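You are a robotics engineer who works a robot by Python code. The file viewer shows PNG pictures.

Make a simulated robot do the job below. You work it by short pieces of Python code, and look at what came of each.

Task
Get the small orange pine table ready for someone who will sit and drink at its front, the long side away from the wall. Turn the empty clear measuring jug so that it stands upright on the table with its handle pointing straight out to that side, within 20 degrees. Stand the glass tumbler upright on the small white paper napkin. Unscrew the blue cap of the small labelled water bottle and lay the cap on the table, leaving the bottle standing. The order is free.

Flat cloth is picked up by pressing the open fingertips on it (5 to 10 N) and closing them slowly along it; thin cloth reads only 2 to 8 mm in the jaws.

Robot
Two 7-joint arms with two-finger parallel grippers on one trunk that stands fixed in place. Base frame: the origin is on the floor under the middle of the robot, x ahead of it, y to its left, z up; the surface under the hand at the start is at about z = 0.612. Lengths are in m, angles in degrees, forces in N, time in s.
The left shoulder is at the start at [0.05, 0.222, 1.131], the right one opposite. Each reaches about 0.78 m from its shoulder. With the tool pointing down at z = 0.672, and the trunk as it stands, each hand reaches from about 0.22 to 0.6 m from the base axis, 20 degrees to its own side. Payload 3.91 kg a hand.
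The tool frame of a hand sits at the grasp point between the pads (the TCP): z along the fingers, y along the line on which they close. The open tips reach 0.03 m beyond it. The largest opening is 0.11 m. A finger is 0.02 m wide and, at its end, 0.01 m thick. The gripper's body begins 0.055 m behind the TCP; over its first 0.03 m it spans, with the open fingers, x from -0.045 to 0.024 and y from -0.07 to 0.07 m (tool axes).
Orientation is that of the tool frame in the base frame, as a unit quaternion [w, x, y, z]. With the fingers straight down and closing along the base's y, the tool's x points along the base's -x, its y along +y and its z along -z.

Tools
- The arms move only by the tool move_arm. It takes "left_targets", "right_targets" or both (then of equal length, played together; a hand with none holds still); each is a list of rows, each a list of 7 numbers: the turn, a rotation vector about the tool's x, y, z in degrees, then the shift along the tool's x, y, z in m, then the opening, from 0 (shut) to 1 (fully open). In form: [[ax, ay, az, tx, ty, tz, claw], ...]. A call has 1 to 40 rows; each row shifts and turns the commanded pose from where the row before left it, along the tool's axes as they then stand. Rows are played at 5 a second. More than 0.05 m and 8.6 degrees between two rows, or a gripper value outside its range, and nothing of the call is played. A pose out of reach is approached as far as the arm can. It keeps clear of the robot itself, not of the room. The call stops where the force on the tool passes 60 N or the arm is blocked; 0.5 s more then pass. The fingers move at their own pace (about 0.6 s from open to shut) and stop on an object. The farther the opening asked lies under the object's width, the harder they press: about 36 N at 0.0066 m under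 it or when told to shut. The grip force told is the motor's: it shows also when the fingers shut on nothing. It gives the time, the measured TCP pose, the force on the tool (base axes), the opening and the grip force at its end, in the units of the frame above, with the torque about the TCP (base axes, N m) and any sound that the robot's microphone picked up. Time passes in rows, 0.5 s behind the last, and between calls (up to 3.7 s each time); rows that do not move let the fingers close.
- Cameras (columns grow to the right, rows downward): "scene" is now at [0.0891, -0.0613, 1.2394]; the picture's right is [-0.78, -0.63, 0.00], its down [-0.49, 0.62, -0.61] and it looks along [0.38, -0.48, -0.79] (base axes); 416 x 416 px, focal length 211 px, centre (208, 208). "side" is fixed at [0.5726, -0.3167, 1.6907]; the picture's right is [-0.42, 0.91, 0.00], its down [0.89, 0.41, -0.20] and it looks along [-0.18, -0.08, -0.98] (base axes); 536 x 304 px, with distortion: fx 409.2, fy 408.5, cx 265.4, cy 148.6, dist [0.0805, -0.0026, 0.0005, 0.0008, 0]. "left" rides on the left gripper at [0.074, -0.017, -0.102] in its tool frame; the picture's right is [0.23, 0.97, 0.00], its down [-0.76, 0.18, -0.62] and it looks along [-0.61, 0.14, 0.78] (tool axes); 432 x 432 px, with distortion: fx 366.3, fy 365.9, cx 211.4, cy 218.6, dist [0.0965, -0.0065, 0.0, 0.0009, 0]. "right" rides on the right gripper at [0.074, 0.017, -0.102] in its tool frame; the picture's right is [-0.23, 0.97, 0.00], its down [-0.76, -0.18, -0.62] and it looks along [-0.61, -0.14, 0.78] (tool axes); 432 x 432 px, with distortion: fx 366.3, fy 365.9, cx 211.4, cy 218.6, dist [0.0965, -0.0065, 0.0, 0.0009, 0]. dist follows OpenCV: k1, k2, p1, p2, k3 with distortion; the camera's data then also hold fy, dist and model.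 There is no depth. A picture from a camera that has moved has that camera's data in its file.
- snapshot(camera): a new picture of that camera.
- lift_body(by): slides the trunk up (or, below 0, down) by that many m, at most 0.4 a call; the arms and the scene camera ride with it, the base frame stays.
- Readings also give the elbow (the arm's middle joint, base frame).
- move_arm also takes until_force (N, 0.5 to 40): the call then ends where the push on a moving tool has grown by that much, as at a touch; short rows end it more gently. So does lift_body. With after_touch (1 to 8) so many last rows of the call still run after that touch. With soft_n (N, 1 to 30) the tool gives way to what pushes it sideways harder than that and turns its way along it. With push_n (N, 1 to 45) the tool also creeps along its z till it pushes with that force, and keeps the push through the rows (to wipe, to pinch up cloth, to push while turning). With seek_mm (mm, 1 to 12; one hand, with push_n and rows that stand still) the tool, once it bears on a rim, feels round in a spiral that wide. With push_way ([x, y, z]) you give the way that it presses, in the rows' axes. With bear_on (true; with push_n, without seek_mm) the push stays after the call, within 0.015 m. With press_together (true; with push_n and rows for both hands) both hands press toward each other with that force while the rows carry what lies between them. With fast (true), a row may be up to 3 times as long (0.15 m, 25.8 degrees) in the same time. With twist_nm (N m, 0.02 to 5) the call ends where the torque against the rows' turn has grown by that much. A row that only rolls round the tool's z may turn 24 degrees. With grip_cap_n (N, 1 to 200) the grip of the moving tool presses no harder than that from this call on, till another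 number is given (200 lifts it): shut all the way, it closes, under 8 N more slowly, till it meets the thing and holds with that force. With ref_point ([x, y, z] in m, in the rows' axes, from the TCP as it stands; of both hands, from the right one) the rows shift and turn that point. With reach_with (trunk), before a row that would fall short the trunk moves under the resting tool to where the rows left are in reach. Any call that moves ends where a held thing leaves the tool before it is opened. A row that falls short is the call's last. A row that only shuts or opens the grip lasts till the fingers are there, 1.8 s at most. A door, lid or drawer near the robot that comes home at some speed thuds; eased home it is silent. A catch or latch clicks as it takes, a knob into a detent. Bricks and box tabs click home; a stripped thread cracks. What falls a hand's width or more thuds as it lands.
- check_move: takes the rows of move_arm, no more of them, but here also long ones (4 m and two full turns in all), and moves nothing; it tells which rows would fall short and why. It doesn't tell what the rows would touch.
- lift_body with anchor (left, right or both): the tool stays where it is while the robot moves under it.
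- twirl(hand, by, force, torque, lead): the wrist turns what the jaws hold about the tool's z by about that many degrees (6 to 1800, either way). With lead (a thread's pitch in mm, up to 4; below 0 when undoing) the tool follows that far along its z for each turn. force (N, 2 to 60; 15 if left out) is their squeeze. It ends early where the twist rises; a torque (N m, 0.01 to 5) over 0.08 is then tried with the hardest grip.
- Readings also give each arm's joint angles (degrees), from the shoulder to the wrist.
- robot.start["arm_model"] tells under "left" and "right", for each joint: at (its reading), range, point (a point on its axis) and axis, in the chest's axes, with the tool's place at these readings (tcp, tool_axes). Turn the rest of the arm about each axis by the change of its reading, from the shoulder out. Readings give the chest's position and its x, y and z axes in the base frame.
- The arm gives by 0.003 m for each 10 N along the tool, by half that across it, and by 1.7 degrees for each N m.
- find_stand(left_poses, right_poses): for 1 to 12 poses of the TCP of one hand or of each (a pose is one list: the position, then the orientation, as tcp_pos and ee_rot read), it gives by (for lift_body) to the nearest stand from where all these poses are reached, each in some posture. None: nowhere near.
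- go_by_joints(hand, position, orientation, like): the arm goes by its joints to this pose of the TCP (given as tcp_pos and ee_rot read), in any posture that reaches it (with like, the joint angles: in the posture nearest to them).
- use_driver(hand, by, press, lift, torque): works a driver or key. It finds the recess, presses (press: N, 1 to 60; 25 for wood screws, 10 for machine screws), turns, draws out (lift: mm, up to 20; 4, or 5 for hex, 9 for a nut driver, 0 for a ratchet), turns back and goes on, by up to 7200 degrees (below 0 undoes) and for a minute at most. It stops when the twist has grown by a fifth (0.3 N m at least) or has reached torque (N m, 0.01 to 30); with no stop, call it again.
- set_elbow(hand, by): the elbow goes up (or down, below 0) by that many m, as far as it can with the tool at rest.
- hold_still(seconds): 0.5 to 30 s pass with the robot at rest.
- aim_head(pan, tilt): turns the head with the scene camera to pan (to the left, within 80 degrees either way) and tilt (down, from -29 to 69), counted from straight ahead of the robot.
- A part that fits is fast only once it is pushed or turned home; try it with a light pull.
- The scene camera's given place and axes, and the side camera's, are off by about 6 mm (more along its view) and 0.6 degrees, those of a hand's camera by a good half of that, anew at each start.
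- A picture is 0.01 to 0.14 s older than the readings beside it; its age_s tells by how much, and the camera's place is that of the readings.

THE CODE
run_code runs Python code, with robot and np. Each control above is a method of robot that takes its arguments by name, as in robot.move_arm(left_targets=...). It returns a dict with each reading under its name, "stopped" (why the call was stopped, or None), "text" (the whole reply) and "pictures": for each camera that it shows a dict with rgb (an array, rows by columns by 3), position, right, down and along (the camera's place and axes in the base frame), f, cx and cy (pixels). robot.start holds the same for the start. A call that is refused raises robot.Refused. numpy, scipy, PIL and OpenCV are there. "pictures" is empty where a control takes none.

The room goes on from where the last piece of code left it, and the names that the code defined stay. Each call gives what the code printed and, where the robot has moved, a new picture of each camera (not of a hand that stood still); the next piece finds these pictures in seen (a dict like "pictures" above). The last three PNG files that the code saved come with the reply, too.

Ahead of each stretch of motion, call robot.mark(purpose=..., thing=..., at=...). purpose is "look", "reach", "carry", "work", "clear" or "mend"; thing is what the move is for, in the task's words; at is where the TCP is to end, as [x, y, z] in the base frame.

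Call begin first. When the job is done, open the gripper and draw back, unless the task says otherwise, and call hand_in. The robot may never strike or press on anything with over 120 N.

Request:
begin()

```text
The code runs in /workdir/runs/start0.
time_s: 0.0
left_tcp_pos: [0.3998, -0.059, 1.0657]
left_ee_rot: [0.0, 0.0, 1.0, 0.001]
left_contact_force: [-0.1, -0.3, -0.1]
left_ft_torque: [0.01, 0.0, -0.05]
left_opening: 0.1098
left_finger_force: 0.2
left_joint angles: [101.5, 2.9, -80.0, 83.0, -79.7, 101.7, -97.8]
left_elbow: [0.3426, 0.2186, 1.1955]
right_tcp_pos: [0.3264, -0.3935, 1.0543]
right_ee_rot: [0.001, 0.0, 1.0, 0.0]
right_contact_force: [0.5, 0.3, -0.4]
right_ft_torque: [-0.01, 0.01, -0.03]
right_opening: 0.11
right_finger_force: 0.1
right_joint angles: [55.1, 83.1, -29.2, 116.1, -81.7, 115.2, -147.3]
right_elbow: [0.098, -0.5134, 1.1204]
trunk travel left (down, up): [-0.373, 0.109]
chest position: [-0.0005, -0.0003, 1.1317]
chest axes: [[1.0, 0.0, 0.0], [0.0, 1.0, 0.0], [0.0, 0.0, 1.0]]
head pan, tilt: [-51.2, 52.2]
at 0 s; pictures: scene, right, left, side
```

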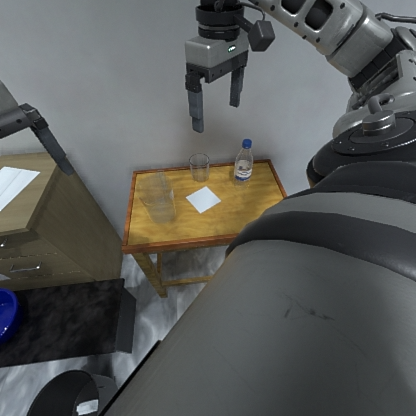

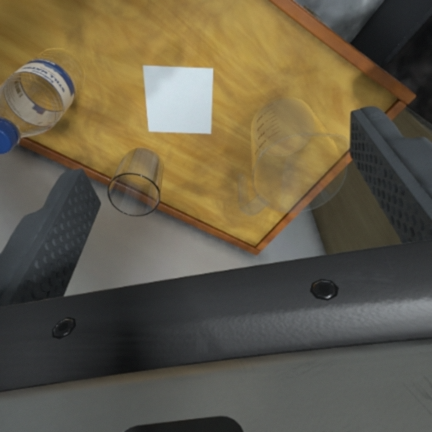

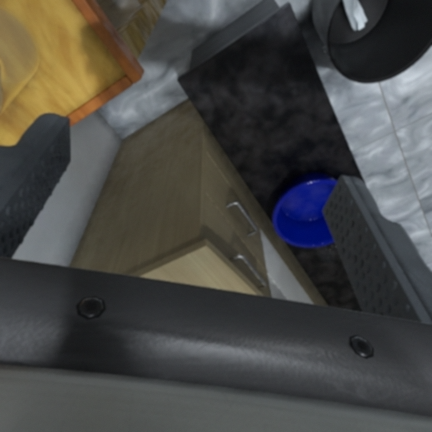

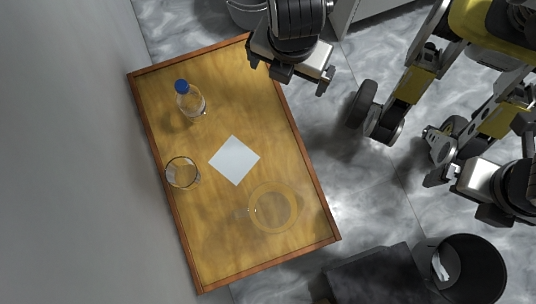

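```python
import cv2, json
from PIL import Image
S=robot.start
print(S.keys())
for k,p in S['pictures'].items():
    print(k,{a:(b if a!='rgb' else b.shape) for a,b in p.items()})
print(S['arm_model'])
def crop(p,box,s,name):
    x0,y0,x1,y1=box
    im=Image.fromarray(p['rgb']).crop(box).resize((int((x1-x0)*s),int((y1-y0)*s)),Image.BICUBIC)
    im.save(name)
P0=S['pictures']
crop(P0['scene'],(110,125,300,265),6,'a.png')
crop(P0['side'],(115,20,355,304),4,'b.png')
crop(P0['right'],(0,0,432,280),3,'c.png')
```

```text
dict_keys(['stopped', 'text', 'time_s', 'left_tcp_pos', 'left_ee_rot', 'left_contact_force', 'left_ft_torque', 'left_opening', 'left_finger_force', 'left_joint angles', 'left_elbow', 'right_tcp_pos', 'right_ee_rot', 'right_contact_force', 'right_ft_torque', 'right_opening', 'right_finger_force', 'right_joint angles', 'right_elbow', 'trunk travel left (down, up)', 'chest position', 'chest axes', 'head pan, tilt', 'pictures', 'arm_model'])
scene {'position': array([ 0.0891, -0.0613,  1.2394]), 'right': array([-0.7795, -0.6264,  0.    ]), 'down': array([-0.4949,  0.6158, -0.6131]), 'along': array([ 0.3841, -0.4779, -0.79  ]), 'f': 211.1, 'cx': 208.0, 'cy': 208.0, 'age_s': 0.079, 'rgb': (416, 416, 3)}
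right {'position': array([ 0.2521, -0.3759,  1.1571]), 'right': array([2.282e-01, 9.736e-01, 2.000e-04]), 'down': array([ 0.7619, -0.1788,  0.6226]), 'along': array([ 0.6061, -0.1419, -0.7826]), 'f': 366.3, 'cx': 211.4, 'cy': 218.6, 'fy': 365.9, 'dist': array([ 0.0965, -0.0065,  0.    ,  0.0009,  0.    ]), 'model': 'radial', 'age_s': 0.101, 'rgb': (432, 432, 3)}
left {'position': array([ 0.3252, -0.0761,  1.1676]), 'right': array([-0.2282,  0.9736, -0.    ]), 'down': array([0.7615, 0.1784, 0.6231]), 'along': array([ 0.6067,  0.1422, -0.7821]), 'f': 366.3, 'cx': 211.4, 'cy': 218.6, 'fy': 365.9, 'dist': array([ 0.0965, -0.0065,  0.    ,  0.0009,  0.    ]), 'model': 'radial', 'age_s': 0.089, 'rgb': (432, 432, 3)}
side {'position': array([ 0.5726, -0.3167,  1.6907]), 'right': array([-0.4159,  0.9094,  0.    ]), 'down': array([ 0.8917,  0.4078, -0.1964]), 'along': array([-0.1786, -0.0817, -0.9805]), 'f': 409.2, 'cx': 265.4, 'cy': 148.6, 'fy': 408.5, 'dist': array([ 0.0805, -0.0026,  0.0005,  0.0008,  0.    ]), 'model': 'radial', 'age_s': 0.08, 'rgb': (304, 536, 3)}
{'left': {'at': [101.46, 2.9, -79.97, 83.02, -79.71, 101.73, -97.79], 'range': [[-66.0, 170.0], [-23.0, 147.0], [-147.0, 147.0], [2.0, 144.0], [-164.0, 164.0], [-115.0, 115.0], [-172.0, 172.0]], 'point': [[0.05, 0.1578, 0.0], [0.05, 0.2222, 0.0], [0.1374, 0.2268, 0.0177], [0.3416, 0.2176, 0.0627], [0.3732, 0.1316, 0.0849], [0.3993, -0.0584, 0.1247], [0.3993, -0.0584, 0.0697]], 'axis': [[0.0, -1.0, 0.0], [-0.1987, 0.0, 0.9801], [-0.9788, -0.0506, -0.1985], [0.2043, -0.1739, -0.9633], [-0.133, 0.97, -0.2033], [0.9907, 0.1358, 0.0001], [-0.0002, 0.0, 1.0]], 'slides': [False, False, False, False, False, False, False], 'tcp': [0.3993, -0.0584, -0.0653], 'tool_axes': [[-1.0, -0.0003, -0.0002], [-0.0003, 1.0, 0.0], [0.0002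, 0.0, -1.0]]}, 'right': {'at': [55.09, 83.06, -29.15, 116.06, -81.69, 115.16, -147.29], 'range': [[-66.0, 170.0], [-23.0, 147.0], [-147.0, 147.0], [2.0, 144.0], [-164.0, 164.0], [-115.0, 115.0], [-172.0, 172.0]], 'point': [[0.05, -0.1578, 0.0], [0.05, -0.2222, 0.0], [0.0588, -0.3109, -0.0062], [0.0974, -0.5165, -0.0118], [0.1773, -0.4887, 0.03], [0.3264, -0.393, 0.1133], [0.3264, -0.393, 0.0583]], 'axis': [[0.0, -1.0, 0.0], [-0.5723, 0.0, -0.82], [0.0991, -0.9927, -0.0692], [-0.4321, -0.1055, 0.8956], [0.7616, 0.4891, 0.4251], [-0.5402, 0.8415, -0.0002], [0.0, -0.0002, -1.0]], 'slides': [False, False, False, False, False, False, False], 'tcp': [0.3264, -0.393, -0.0767], 'tool_axes': [[-1.0, 0.0001, 0.0], [0.0001, 1.0, -0.0002], [0.0, -0.0002, -1.0]]}}
at 0 s; pictures: a.png, b.png, c.png
```

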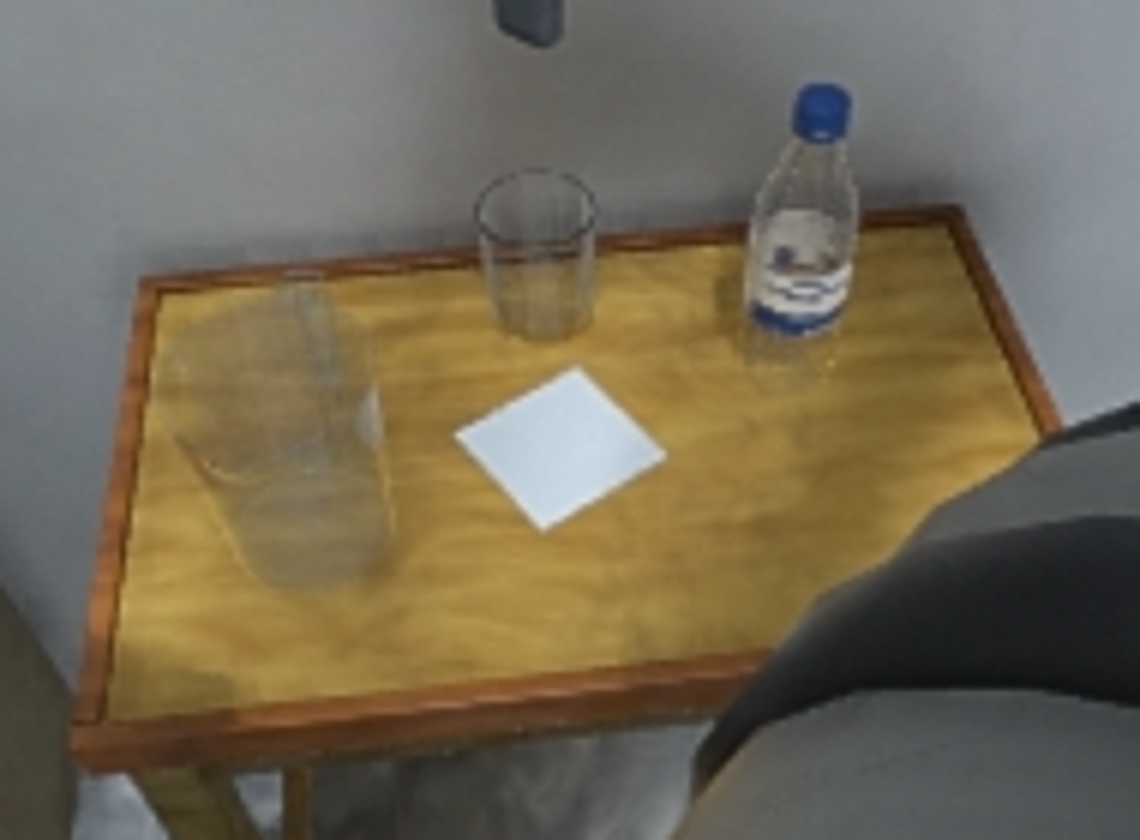

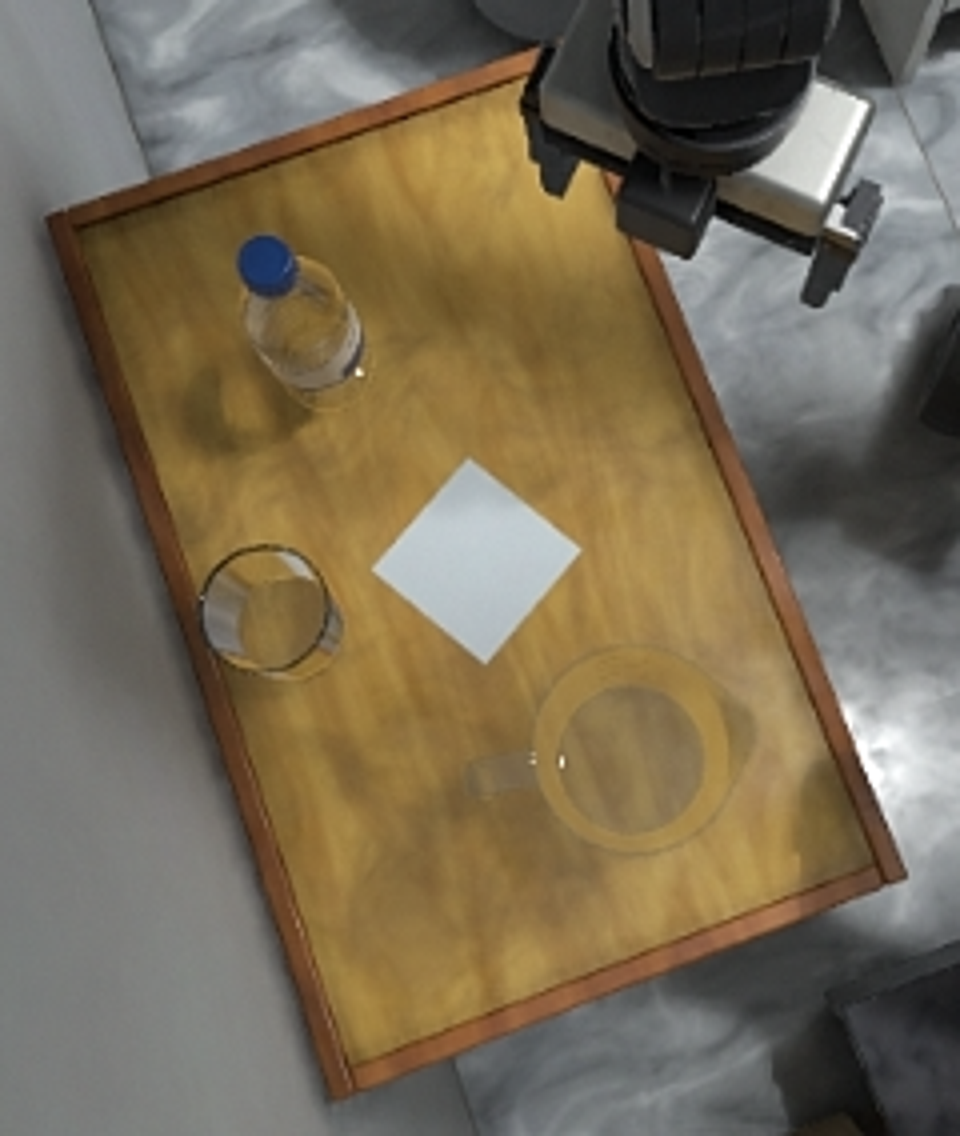

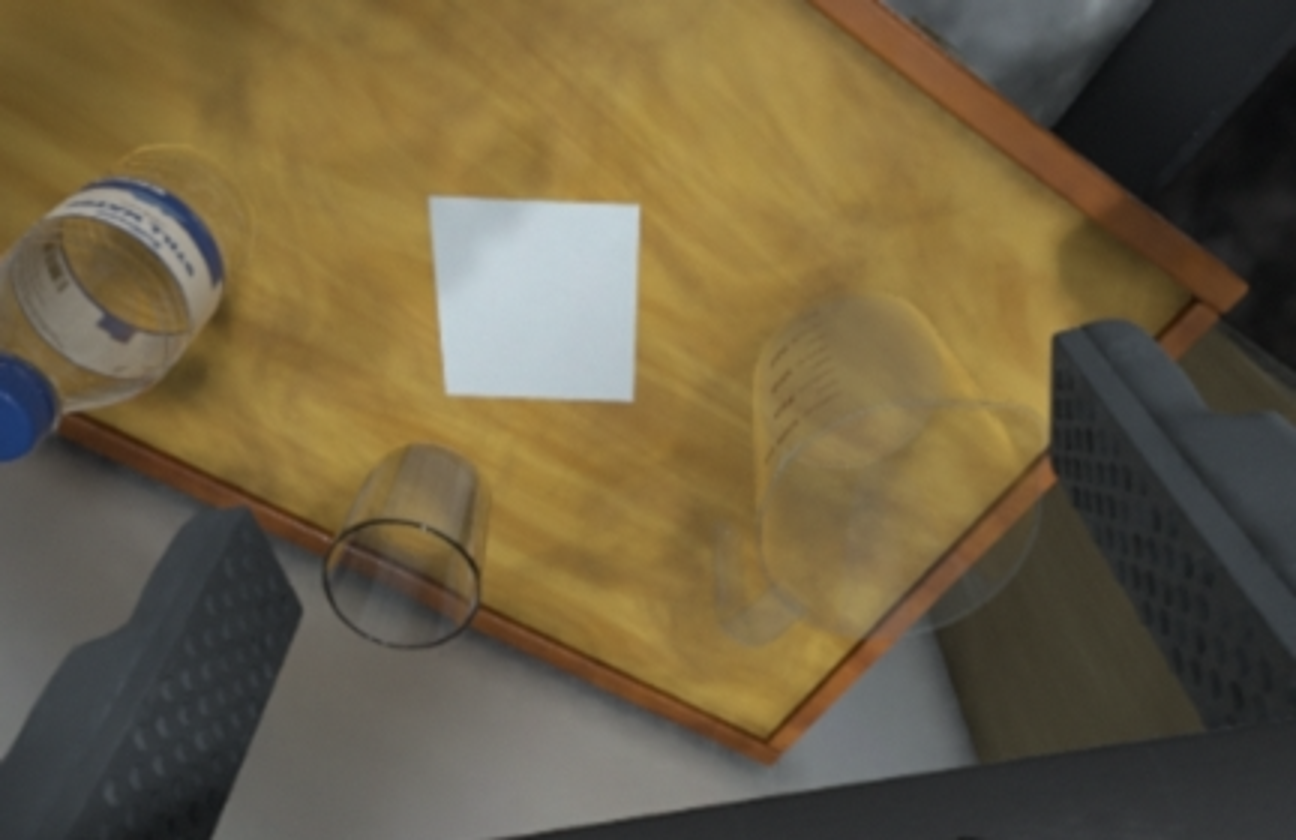

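```python
from scipy.spatial.transform import Rotation as Rot, Slerp
from scipy.optimize import least_squares
np.set_printoptions(precision=4,suppress=True,linewidth=160)
def Kd(p):
    return np.array([[p['f'],0,p['cx']],[0,p.get('fy',p['f']),p['cy']],[0,0,1.]]), np.array(p.get('dist',np.zeros(5)),float)
def RC(p): return np.array([p['right'],p['down'],p['along']],float)
def ray(p,uv):
    K,d=Kd(p)
    n=cv2.undistortPoints(np.array([[uv]],float),K,d)[0,0]
    v=RC(p).T@np.array([n[0],n[1],1]); return np.array(p['position'],float),v/np.linalg.norm(v)
def onz(p,uv,z):
    o,v=ray(p,uv); return o+v*(z-o[2])/v[2]
def proj(p,X):
    X=np.atleast_2d(np.array(X,float)); K,d=Kd(p)
    Xc=(X-p['position'])@RC(p).T
    return cv2.projectPoints(Xc,np.zeros(3),np.zeros(3),K,d)[0][:,0]
def tri(obs):
    A=np.zeros((3,3));b=np.zeros(3);rs=[]
    for p,uv in obs:
        o,v=ray(p,uv);M=np.eye(3)-np.outer(v,v);A+=M;b+=M@o;rs.append((o,M))
    X=np.linalg.solve(A,b); return X,np.array([np.linalg.norm(M@(X-o)) for o,M in rs])
sc=lambda x,y:(110+x/6-.5,125+y/6-.5)
sd=lambda x,y:(115+x/4-.5,20+y/4-.5)
rh=lambda x,y:(x/3-.5,y/3-.5)
feat={
'nap_back':(sc(577,366),sd(372,570),rh(446,395)),
'nap_r':(sc(667,455),sd(470,458),rh(429,196)),
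'nap_front':(sc(544,532),sd(583,550),rh(640,204)),
'nap_l':(sc(454,435),sd(486,664),rh(634,402)),
'tab_BL':(sc(141,277),sd(333,1101),rh(772,765)),
'tab_FL':(sc(72,738),sd(907,877),rh(1249,288)),
'tab_BR':(sc(962,204),sd(47,216),None),
'cap_top':(sc(824,99),sd(264,261),None),
'tumb_rim':(sc(535,207),sd(265,608),rh(402,583)),
'jug_rim':(sc(272,390),sd(637,750),rh(900,520)),
}
for k,(a,b,c) in feat.items():
    obs=[(P0[n],u) for n,u in zip(('scene','side','right'),(a,b,c)) if u is not None]
    print(k,*tri(obs))
    if k.startswith('nap'): print('   ',[onz(p,u,0.612) for p,u in obs])
def avg(cam,n=8):
    ps=[robot.snapshot(camera=cam)['pictures'][cam] for i in range(n)]
    p=dict(ps[0]); p['rgbf']=np.mean([q['rgb'].astype(float) for q in ps],0); p['rgb']=p['rgbf'].round().astype(np.uint8); return p
r=robot.snapshot(camera='side'); print(r['text'])
```

```text
nap_back [ 0.4761 -0.5305  0.6112] [0.0033 0.0029 0.0029]
    [array([ 0.4748, -0.5259,  0.612 ]), array([ 0.4735, -0.5318,  0.612 ]), array([ 0.4785, -0.532 ,  0.612 ])]
nap_r [ 0.38   -0.5043  0.6123] [0.003  0.0031 0.0032]
    [array([ 0.3795, -0.5008,  0.612 ]), array([ 0.377 , -0.5056,  0.612 ]), array([ 0.3831, -0.506 ,  0.612 ])]
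nap_front [ 0.4052 -0.4091  0.6085] [0.0031 0.0031 0.0044]
    [array([ 0.4016, -0.4039,  0.612 ]), array([ 0.4027, -0.4096,  0.612 ]), array([ 0.4085, -0.4104,  0.612 ])]
nap_l [ 0.5019 -0.4343  0.6086] [0.0043 0.0038 0.0043]
    [array([ 0.4981, -0.4273,  0.612 ]), array([ 0.4988, -0.4358,  0.612 ]), array([ 0.5047, -0.4359,  0.612 ])]
tab_BL [ 0.7857 -0.4037  0.6082] [0.0045 0.003  0.0043]
tab_FL [ 0.5116 -0.1345  0.6183] [0.0026 0.002  0.0041]
tab_BR [ 0.3477 -0.8373  0.6202] [0.0035 0.0035]
cap_top [ 0.3649 -0.6171  0.8237] [0.0046 0.0046]
tumb_rim [ 0.5323 -0.5605  0.6998] [0.0047 0.0036 0.0016]
jug_rim [ 0.5191 -0.3202  0.7391] [0.0055 0.0032 0.007 ]
taken
at 0 s; pictures: none, as the robot has not moved
```

```python
A0={c:avg(c,10) for c in ('scene','side','right','left')}
def enh(p,box,s,name,ch=None,lo=1,hi=99):
    x0,y0,x1,y1=box
    a=p.get('rgbf',p['rgb']).astype(np.float32)[y0:y1,x0:x1]
    if ch=='ratio':
        a=a[...,2]/(a[...,0]+a[...,1]+1)
    a=cv2.resize(a,None,fx=s,fy=s,interpolation=cv2.INTER_CUBIC)
    l=np.percentile(a,lo,axis=(0,1));h=np.percentile(a,hi,axis=(0,1))
    a=np.clip((a-l)/(h-l),0,1)*255
    if a.ndim==2:a=np.dstack([a]*3)
    if name: Image.fromarray(a.astype(np.uint8)).save(name)
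    return a.astype(np.uint8)
def two(p,box,s,name,hi=92):
    Image.fromarray(np.hstack([enh(p,box,s,None,None,2,hi+5),enh(p,box,s,None,'ratio',1,hi)])).save(name)
two(A0['side'],(222,170,312,245),8,'a.png',96)
two(A0['scene'],(130,164,185,230),12,'b.png',90)
two(A0['right'],(225,85,360,225),5,'c.png',85)
```

```text
Traceback (most recent call last):
  File "code3", line 16, in <module>
    two(A0['side'],(222,170,312,245),8,'a.png',96)
    ~~~^^^^^^^^^^^^^^^^^^^^^^^^^^^^^^^^^^^^^^^^^^^
  File "code3", line 15, in two
    Image.fromarray(np.hstack([enh(p,box,s,None,None,2,hi+5),enh(p,box,s,None,'ratio',1,hi)])).save(name)
                               ~~~^^^^^^^^^^^^^^^^^^^^^^^^^^
  File "code3", line 9, in enh
    l=np.percentile(a,lo,axis=(0,1));h=np.percentile(a,hi,axis=(0,1))
                                       ~~~~~~~~~~~~~^^^^^^^^^^^^^^^^^
ValueError: Percentiles must be in the range [0, 100]
at 0 s; pictures: none, as the robot has not moved
```

```python
two(A0['side'],(222,170,312,245),8,'a.png',92)
two(A0['scene'],(130,164,185,230),12,'b.png',85)
two(A0['right'],(225,85,360,225),5,'c.png',85)
```

```text
at 0 s; pictures: a.png, b.png, c.png
```

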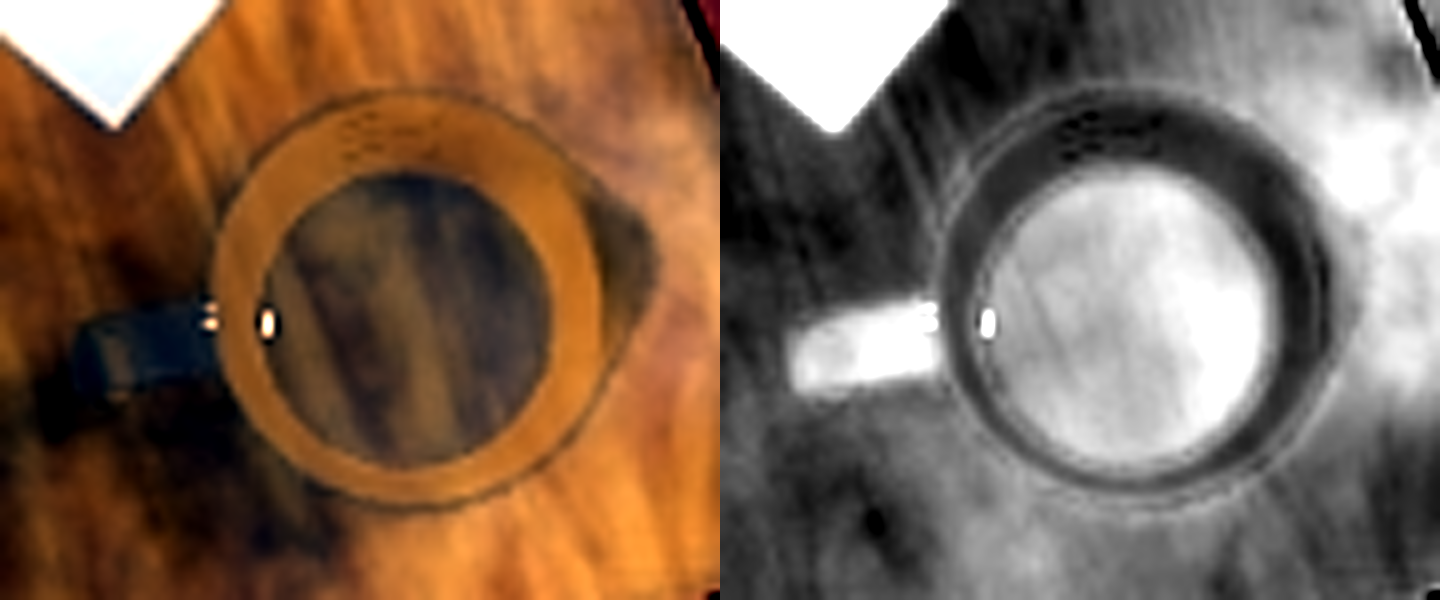

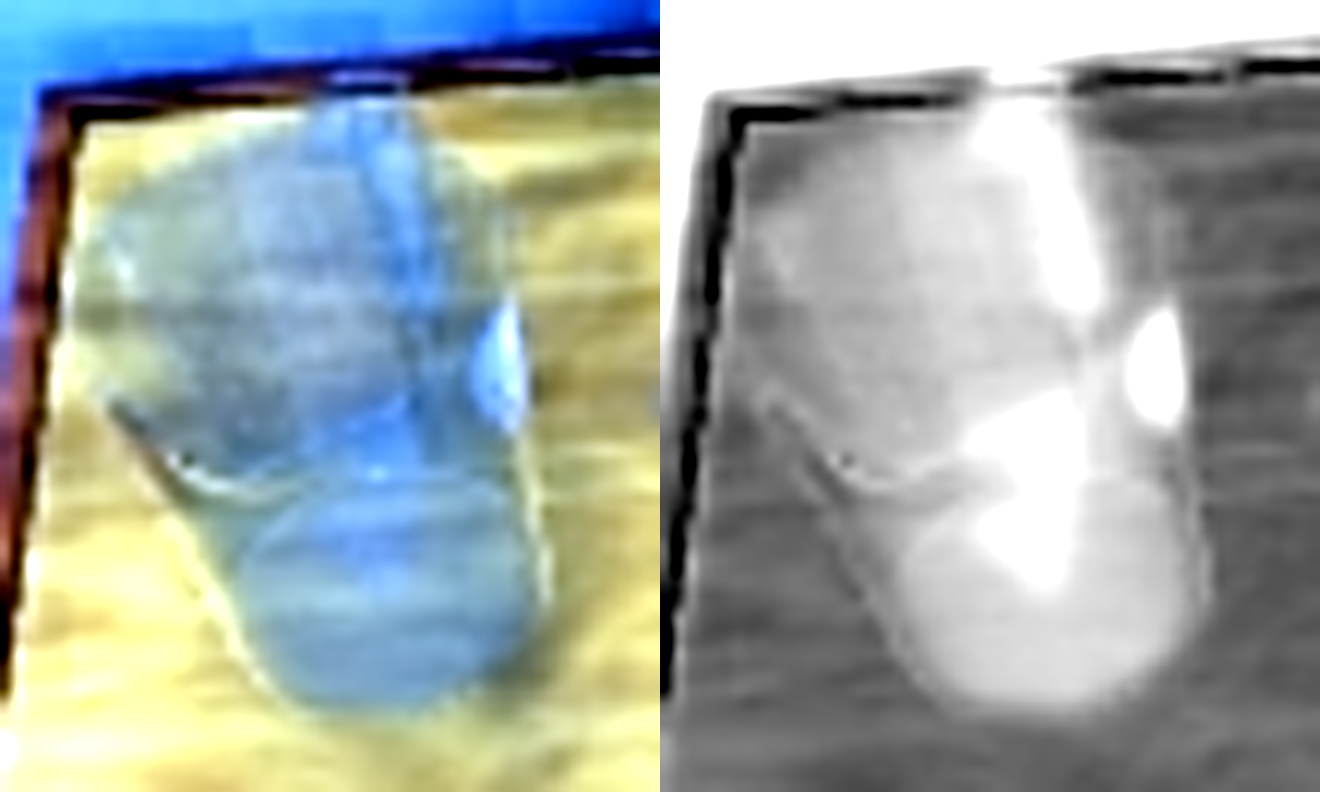

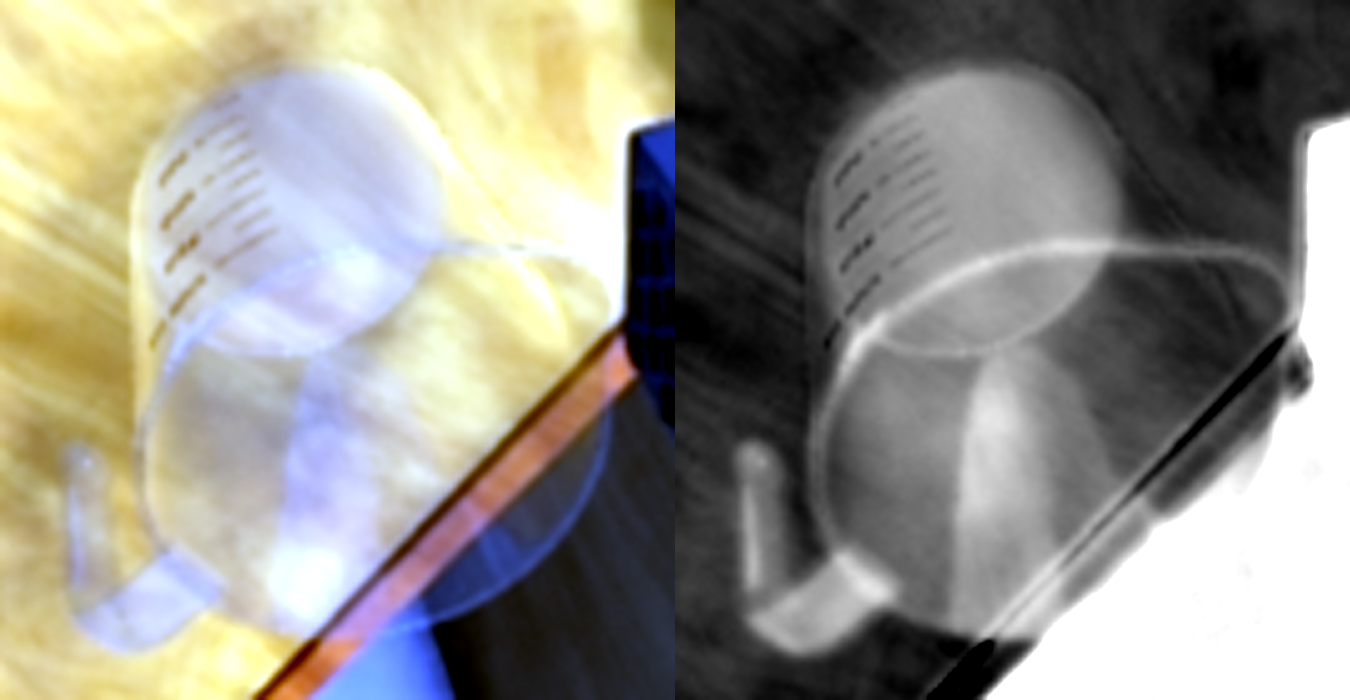

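```python
two(A0['side'],(158,72,215,195),9,'a.png',96-2)
two(A0['scene'],(184,134,260,194),10,'b.png',92)
two(A0['right'],(0,40,172,225),4.5,'c.png',85)
```

```text
at 0 s; pictures: a.png, b.png, c.png
```

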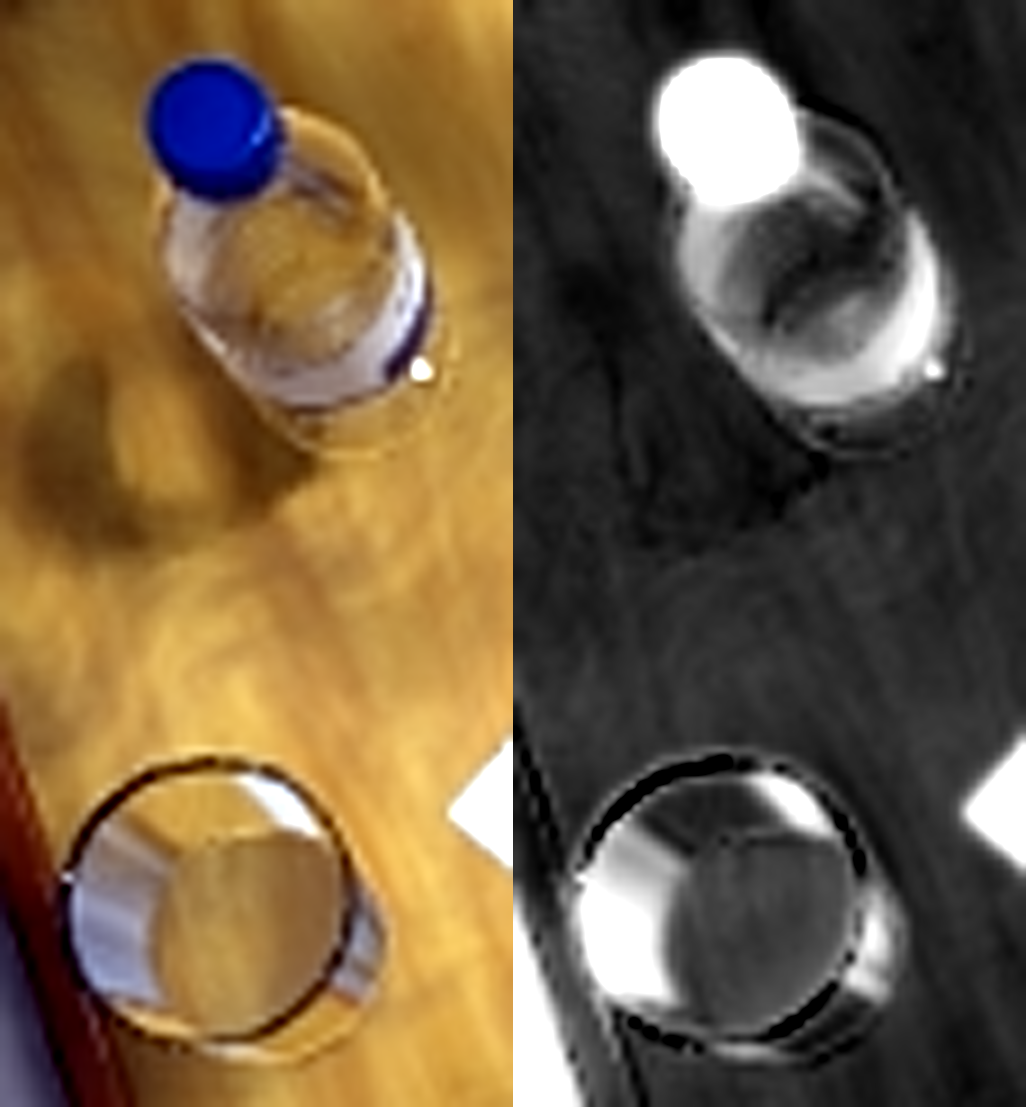

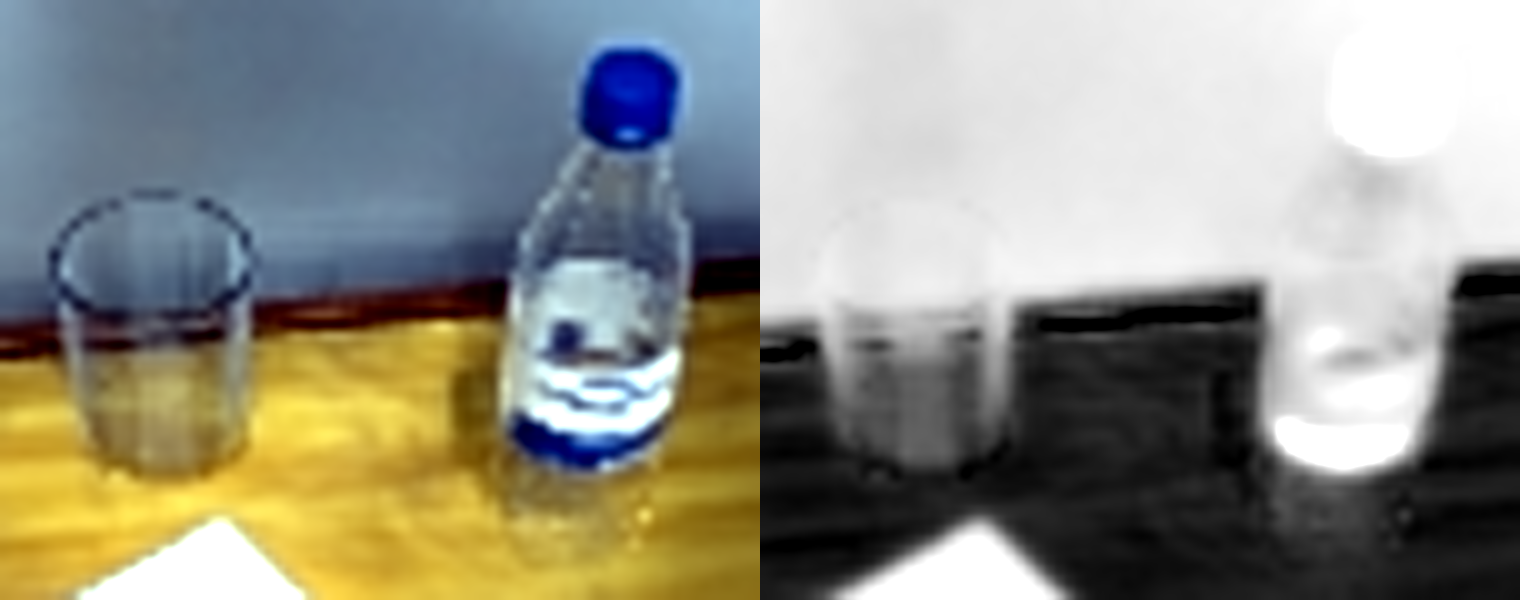

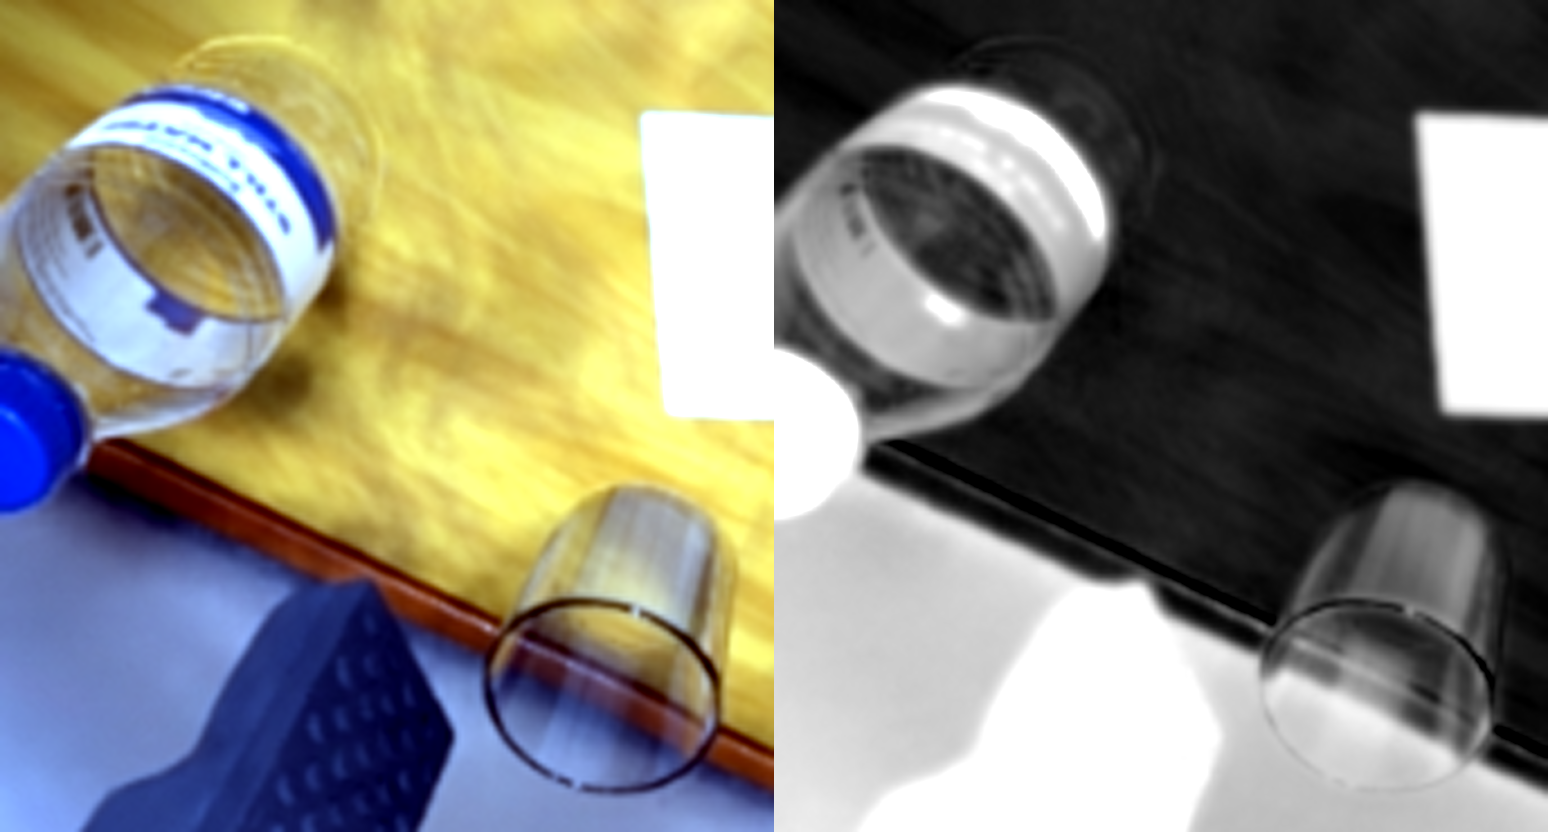

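```python
def mk(x0,y0,s): return lambda pts:[(x0+x/s-.5,y0+y/s-.5) for x,y in pts]
def corr(p,c):
    q=dict(p); R=RC(p)
    R2=Rot.from_rotvec(c[:3]).as_matrix()@R
    q['right'],q['down'],q['along']=R2; q['position']=p['position']+R.T@c[3:]; return q
sdj=mk(222,170,8); rhj=mk(225,85,5); scj=mk(130,164,12)
sdb=mk(158,72,9); scb=mk(184,134,10); rhb=mk(0,40,4.5)
circ={
'jug_rim':{'side':sdj([(410,89),(270,145),(213,300),(260,440),(410,511),(540,468),(520,118),(590,405)]),
           'right':rhj([(143,460),(175,350),(250,282),(340,250),(210,590),(450,618),(540,567),(598,470)])},
'jug_base':{'side':sdj([(405,171),(261,320),(405,468),(553,320),(305,213),(510,425)]),
           'right':rhj([(320,68),(447,200),(400,300),(280,356),(215,340),(150,215),(205,108),(410,110)])},
'tum_rim':{'side':sdb([(205,761),(68,900),(210,1042),(349,900),(110,800),(312,995),(310,805)]),
           'scene':scb([(155,193),(55,268),(255,255),(155,327)]),
           'right':rhb([(590,601),(487,680),(615,792),(720,710),(520,620),(680,635),(520,757),(690,768)])},
'lab_top':{'right':rhb([(105,145),(20,235),(70,330),(190,387),(287,300),(240,200),(175,158)]),
           'scene':scb([(600,258),(600,370),(680,325)]),'side':sdb([(290,368),(395,260),(365,333)])},
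'lab_bot':{'right':rhb([(185,85),(270,120),(335,215),(245,322),(140,270),(95,190)]),
           'scene':scb([(585,469),(520,448),(655,440)]),'side':sdb([(320,410),(432,300),(400,377)])},
'cap_top':{'right':rhb([(5,512),(45,495),(66,452),(45,412),(5,398)]),
           'scene':scb([(635,47),(680,80),(590,76)]),'side':sdb([(205,58),(146,120),(163,78),(250,75),(165,165)])},
'cap_bot':{'right':rhb([(5,350),(55,372),(85,425)]),
           'scene':scb([(628,151),(590,135),(665,137)]),'side':sdb([(284,140),(222,202),(266,184)])},
'bot_base':{'right':rhb([(250,36),(330,72),(381,170)]),'side':sdb([(360,458),(455,365),(425,432)])},
'tum_base':{'right':rhb([(640,482),(700,505),(585,498)]),'side':sdb([(388,945),(275,1062),(355,1028)]),'scene':scb([(165,482),(105,468),(230,460)])},
}
grp={'jug_rim':'jug','jug_base':'jug','tum_rim':'tum','tum_base':'tum','lab_top':'bot','lab_bot':'bot','cap_top':'bot','cap_bot':'bot','bot_base':'bot'}
init={'jug_rim':(.75,.06),'jug_base':(.615,.048),'tum_rim':(.70,.04),'tum_base':(.612,.033),'lab_top':(.74,.033),'lab_bot':(.69,.033),'cap_top':(.824,.016),'cap_bot':(.805,.016),'bot_base':(.615,.03)}
pts={k:{n:u for n,u in zip(('scene','side','right'),v) if u is not None} for k,v in feat.items() if k[:3] in('nap','tab')}
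cams=['scene','side','right']
def unpack(x):
    i=0;C={};G={};Z={};X={}
    for c in cams: C[c]=x[i:i+6];i+=6
    for g in('jug','tum','bot'):G[g]=x[i:i+2];i+=2
    for k in circ:Z[k]=x[i:i+2];i+=2
    for k in pts:X[k]=x[i:i+3];i+=3
    return C,G,Z,X
x0=np.r_[np.zeros(18),.52,-.32,.53,-.56,.365,-.617,np.ravel([init[k] for k in circ]),np.ravel([tri([(P0[n],u) for n,u in v.items()])[0] for v in pts.values()])]
def res(x):
    C,G,Z,X=unpack(x);r=[]
    Q={c:corr(P0[c],C[c]) for c in cams}
    for c in cams:
        k=0.55 if c=='right' else 1
        r+=list(C[c][:3]/np.radians(.35*k))+list(C[c][3:]/(np.array([.004,.004,.006])*k))
    for k,v in pts.items():
        for c,u in v.items(): r+=list((proj(Q[c],X[k])[0]-u)/(.4 if k[0]=='n' else .8))
        if k[0]=='n': r.append((X[k][2]-.6125)/.002); r.append((X[k][2]-X['nap_l'][2])/.0003)
    for k,v in circ.items():
        for c,us in v.items():
            for u in us:
                P=onz(Q[c],u,Z[k][0]); s=np.linalg.norm(P-Q[c]['position'])/Q[c]['f']
                r.append((np.linalg.norm(P[:2]-G[grp[k]])-Z[k][1])/s/.7)
    r+=[(Z['tum_base'][0]-.613)/.002,(Z['bot_base'][0]-.616)/.003,(Z['cap_top'][1]-Z['cap_bot'][1])/.001]
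    return np.array(r)
sol=least_squares(res,x0,x_scale=.001)
CC,G,Z,X=unpack(sol.x)
print(np.sqrt(np.mean(sol.fun**2)));
for d in (CC,G,Z,X):
    for k,v in d.items():print(k,v)
Q0={c:corr(A0[c],CC[c]) for c in cams}
print('handle out top',tri([(Q0['side'],sdj([(75,362)])[0]),(Q0['right'],rhj([(100,640)])[0]),(Q0['scene'],scj([(362,72)])[0])]))
print('handle root',tri([(Q0['side'],sdj([(216,335)])[0]),(Q0['right'],rhj([(193,575)])[0])]))
print('handle bottom',tri([(Q0['side'],sdj([(110,365)])[0]),(Q0['right'],rhj([(85,465)])[0]),(Q0['scene'],scj([(415,305)])[0])]))
print('spout',onz(Q0['side'],sdj([(658,255)])[0],Z['jug_rim'][0]))
for a,b in(('tab_BL','tab_FL'),('tab_BL','tab_BR')):
    d=X[b]-X[a];print(np.linalg.norm(d),np.degrees(np.arctan2(d[1],d[0])))
```

```text
0.6265497606375763
scene [-0.0037  0.0004 -0.01    0.0012 -0.002  -0.0005]
side [0.0019 0.0027 0.0009 0.0013 0.0015 0.005 ]
right [-0.0024 -0.0005  0.0013  0.      0.0006 -0.0023]
jug [ 0.5189 -0.3227]
tum [ 0.5336 -0.5619]
bot [ 0.3658 -0.6177]
jug_rim [0.7548 0.059 ]
jug_base [0.6174 0.0467]
tum_rim [0.7017 0.0386]
lab_top [0.7225 0.0319]
lab_bot [0.6752 0.0324]
cap_top [0.8234 0.016 ]
cap_bot [0.8072 0.0151]
bot_base [0.6168 0.0301]
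tum_base [0.6121 0.0347]
nap_back [ 0.4771 -0.5316  0.6125]
nap_r [ 0.3814 -0.5057  0.6125]
nap_front [ 0.4067 -0.4099  0.6124]
nap_l [ 0.5029 -0.4353  0.6125]
tab_BL [ 0.7844 -0.4045  0.6141]
tab_FL [ 0.5122 -0.1362  0.6228]
tab_BR [ 0.3495 -0.8382  0.6205]
handle out top (array([ 0.5767, -0.4019,  0.7373]), array([0.0017, 0.0005, 0.0022]))
handle root (array([ 0.5524, -0.3712,  0.7467]), array([0.0018, 0.0018]))
handle bottom (array([ 0.5744, -0.3996,  0.6431]), array([0.0029, 0.0018, 0.0033]))
spout [ 0.4802 -0.2652  0.7548]
0.38223295807956786 135.40459656453913
0.6142060873082286 -135.07804927182377
at 0 s; pictures: none, as the robot has not moved
```

```python
U=np.array([1,1,0])/2**.5; V=np.array([1,-1,0])/2**.5; EZ=np.array([0,0,1.])
uv=lambda P:np.array([np.dot(P[:2],U[:2]),np.dot(P[:2],V[:2])])
W=lambda u,v,z:u*U+v*V+z*EZ
for px in [sd(88,0),sd(150,175),sd(455,1060),sd(478,1130)]:
    print('wall foot',uv(onz(Q0['side'],px,0)))
AM=S['arm_model']
def fk(h,q,cz):
    m=AM[h];R=np.eye(3);t=np.zeros(3);P=[]
    for i in range(7):
        p=np.array(m['point'][i]);a=np.array(m['axis'][i]);a=a/np.linalg.norm(a)
        P.append(R@p+t)
        Ri=Rot.from_rotvec(a*np.radians(q[i]-m['at'][i])).as_matrix()
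        t=R@(p-Ri@p)+t;R=R@Ri
    o=np.array([0,0,cz])
    return R@np.array(m['tcp'])+t+o,R@np.array(m['tool_axes']).T,np.array(P)+o
def ik(h,p,R,cz,q0):
    lo,hi=np.array(AM[h]['range']).T
    q0=np.clip(q0,lo+.1,hi-.1)
    def f(q):
        a,B,_=fk(h,q,cz); return np.r_[(a-p)*1000,Rot.from_matrix(B.T@R).as_rotvec()*300,(q-q0)*.01]
    s=least_squares(f,q0,bounds=(lo,hi)); return s.x,np.linalg.norm(s.fun[:6])
def ori(xyaw,tilt=0):
    # tool x toward compass xyaw when pointing down; tilt swings the fingers toward that same direction
    a=np.radians(xyaw);t=np.radians(tilt);d=np.array([np.cos(a),np.sin(a),0])
    z=-EZ*np.cos(t)+d*np.sin(t);x=d*np.cos(t)+EZ*np.sin(t)
    return np.column_stack([x,np.cross(z,x),z])
def quat(R): q=Rot.from_matrix(R).as_quat(); return [float(q[3]),*map(float,q[:3])]
def q2R(q): return Rot.from_quat([*q[1:],q[0]]).as_matrix()
dirv=lambda a:np.array([np.cos(np.radians(a)),np.sin(np.radians(a)),0])
JUG=np.r_[G['jug'],0];TUM=np.r_[G['tum'],0];BOT=np.r_[G['bot'],0];NAP=np.mean([X[k] for k in X if k[0]=='n'],0)*[1,1,0]
print(NAP)
seq=[('jug%d'%a,JUG+.088*dirv(a)+.735*EZ,ori(a+180)) for a in(-55,-110,-165,-225)]
seq+=[('tum',TUM+.675*EZ,ori(-42,35)),('nap',NAP+.675*EZ,ori(-42,35)),('prebot',BOT-.09*dirv(-40)+.73*EZ,ori(-40,70)),('bot',BOT+.70*EZ,ori(-40,70)),('mid',W(-.08,.5,.76),ori(0,70)),('hand',W(.10,.40,.73),ori(45,70))]
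for cz in(.98,.93):
    q=np.array(S['right_joint angles'])
    for n,p,R in seq:
        q,e=ik('right',p,R,cz,q);J=fk('right',q,cz)[2];print(cz,n,q.round(),round(e,1),'elbow',uv(J[3]).round(2),J[3][2].round(2))
print(robot.find_stand(right_poses=[[*map(float,p),*quat(R)] for n,p,R in seq])['text'])
for e in(2,10,20,30):
    J=fk('left',[90,0,0,e,0,0,0],1)[2];print(e,np.linalg.norm(J[5]-J[1]))
```

```text
wall foot [-0.8772  0.847 ]
wall foot [-0.6597  0.8459]
wall foot [0.3245 0.8402]
wall foot [0.3925 0.8402]
[ 0.442  -0.4706  0.    ]
0.98 jug-55 [  69.   38.  -53.   49. -118.   96. -122.] 0.0 elbow [-0.08  0.48] 0.9
0.98 jug-110 [  53.   54.  -42.   79. -114.  101.  -56.] 0.0 elbow [-0.17  0.47] 0.88
0.98 jug-165 [  40.   55.  -33.  100. -114.  106.   13.] 0.0 elbow [-0.2   0.45] 0.85
0.98 jug-225 [  43.   38.  -32.   99. -125.  115.   79.] 0.0 elbow [-0.12  0.44] 0.81
0.98 tum [  36.   57.  -33.   69. -142.   62.   48.] 0.0 elbow [-0.21  0.45] 0.85
0.98 nap [  17.   72.  -34.  105. -146.   69.   76.] 0.0 elbow [-0.29  0.42] 0.89
0.98 prebot [ 133.  147. -134.  122. -164.   37.   42.] 37.1 elbow [-0.36  0.2 ] 0.81
0.98 bot [ 156.  147. -142.  101. -164.   32.   27.] 19.6 elbow [-0.3   0.25] 0.75
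0.98 mid [ 108.  142. -137.  137. -153.    9.   28.] 0.0 elbow [-0.41  0.18] 0.9
0.98 hand [  94.   87. -141.  131.  -91.  -17.  -30.] 0.0 elbow [-0.31  0.42] 0.97
0.93 jug-55 [  74.   39.  -52.   50. -118.  102. -121.] 0.0 elbow [-0.08  0.48] 0.87
0.93 jug-110 [  59.   54.  -42.   80. -112.  107.  -56.] 0.0 elbow [-0.17  0.47] 0.85
0.93 jug-165 [  47.   56.  -33.  101. -110.  112.   15.] 0.0 elbow [-0.19  0.46] 0.82
0.93 jug-225 [  54.   43.  -41.  100. -113.  115.   85.] 0.0 elbow [-0.12  0.47] 0.81
0.93 tum [  46.   64.  -45.   74. -135.   65.   51.] 0.0 elbow [-0.23  0.46] 0.84
0.93 nap [  35.   79.  -48.  109. -137.   71.   78.] 0.0 elbow [-0.29  0.43] 0.88
0.93 prebot [ 133.  147. -130.  129. -164.   45.   42.] 18.2 elbow [-0.36  0.2 ] 0.76
0.93 bot [ 157.  147. -139.  109. -164.   41.   26.] 7.8 elbow [-0.3   0.26] 0.7
0.93 mid [ 102.  142. -124.  143. -139.   14.   23.] 0.0 elbow [-0.41  0.18] 0.87
0.93 hand [  85.   95. -122.  137.  -80.   -5.  -37.] 0.1 elbow [-0.34  0.4 ] 0.92
by: -0.2
2 0.5862491047914465
10 0.5868950440358455
20 0.5836836237610605
30 0.5760312380255174
at 0 s; pictures: scene, side
```

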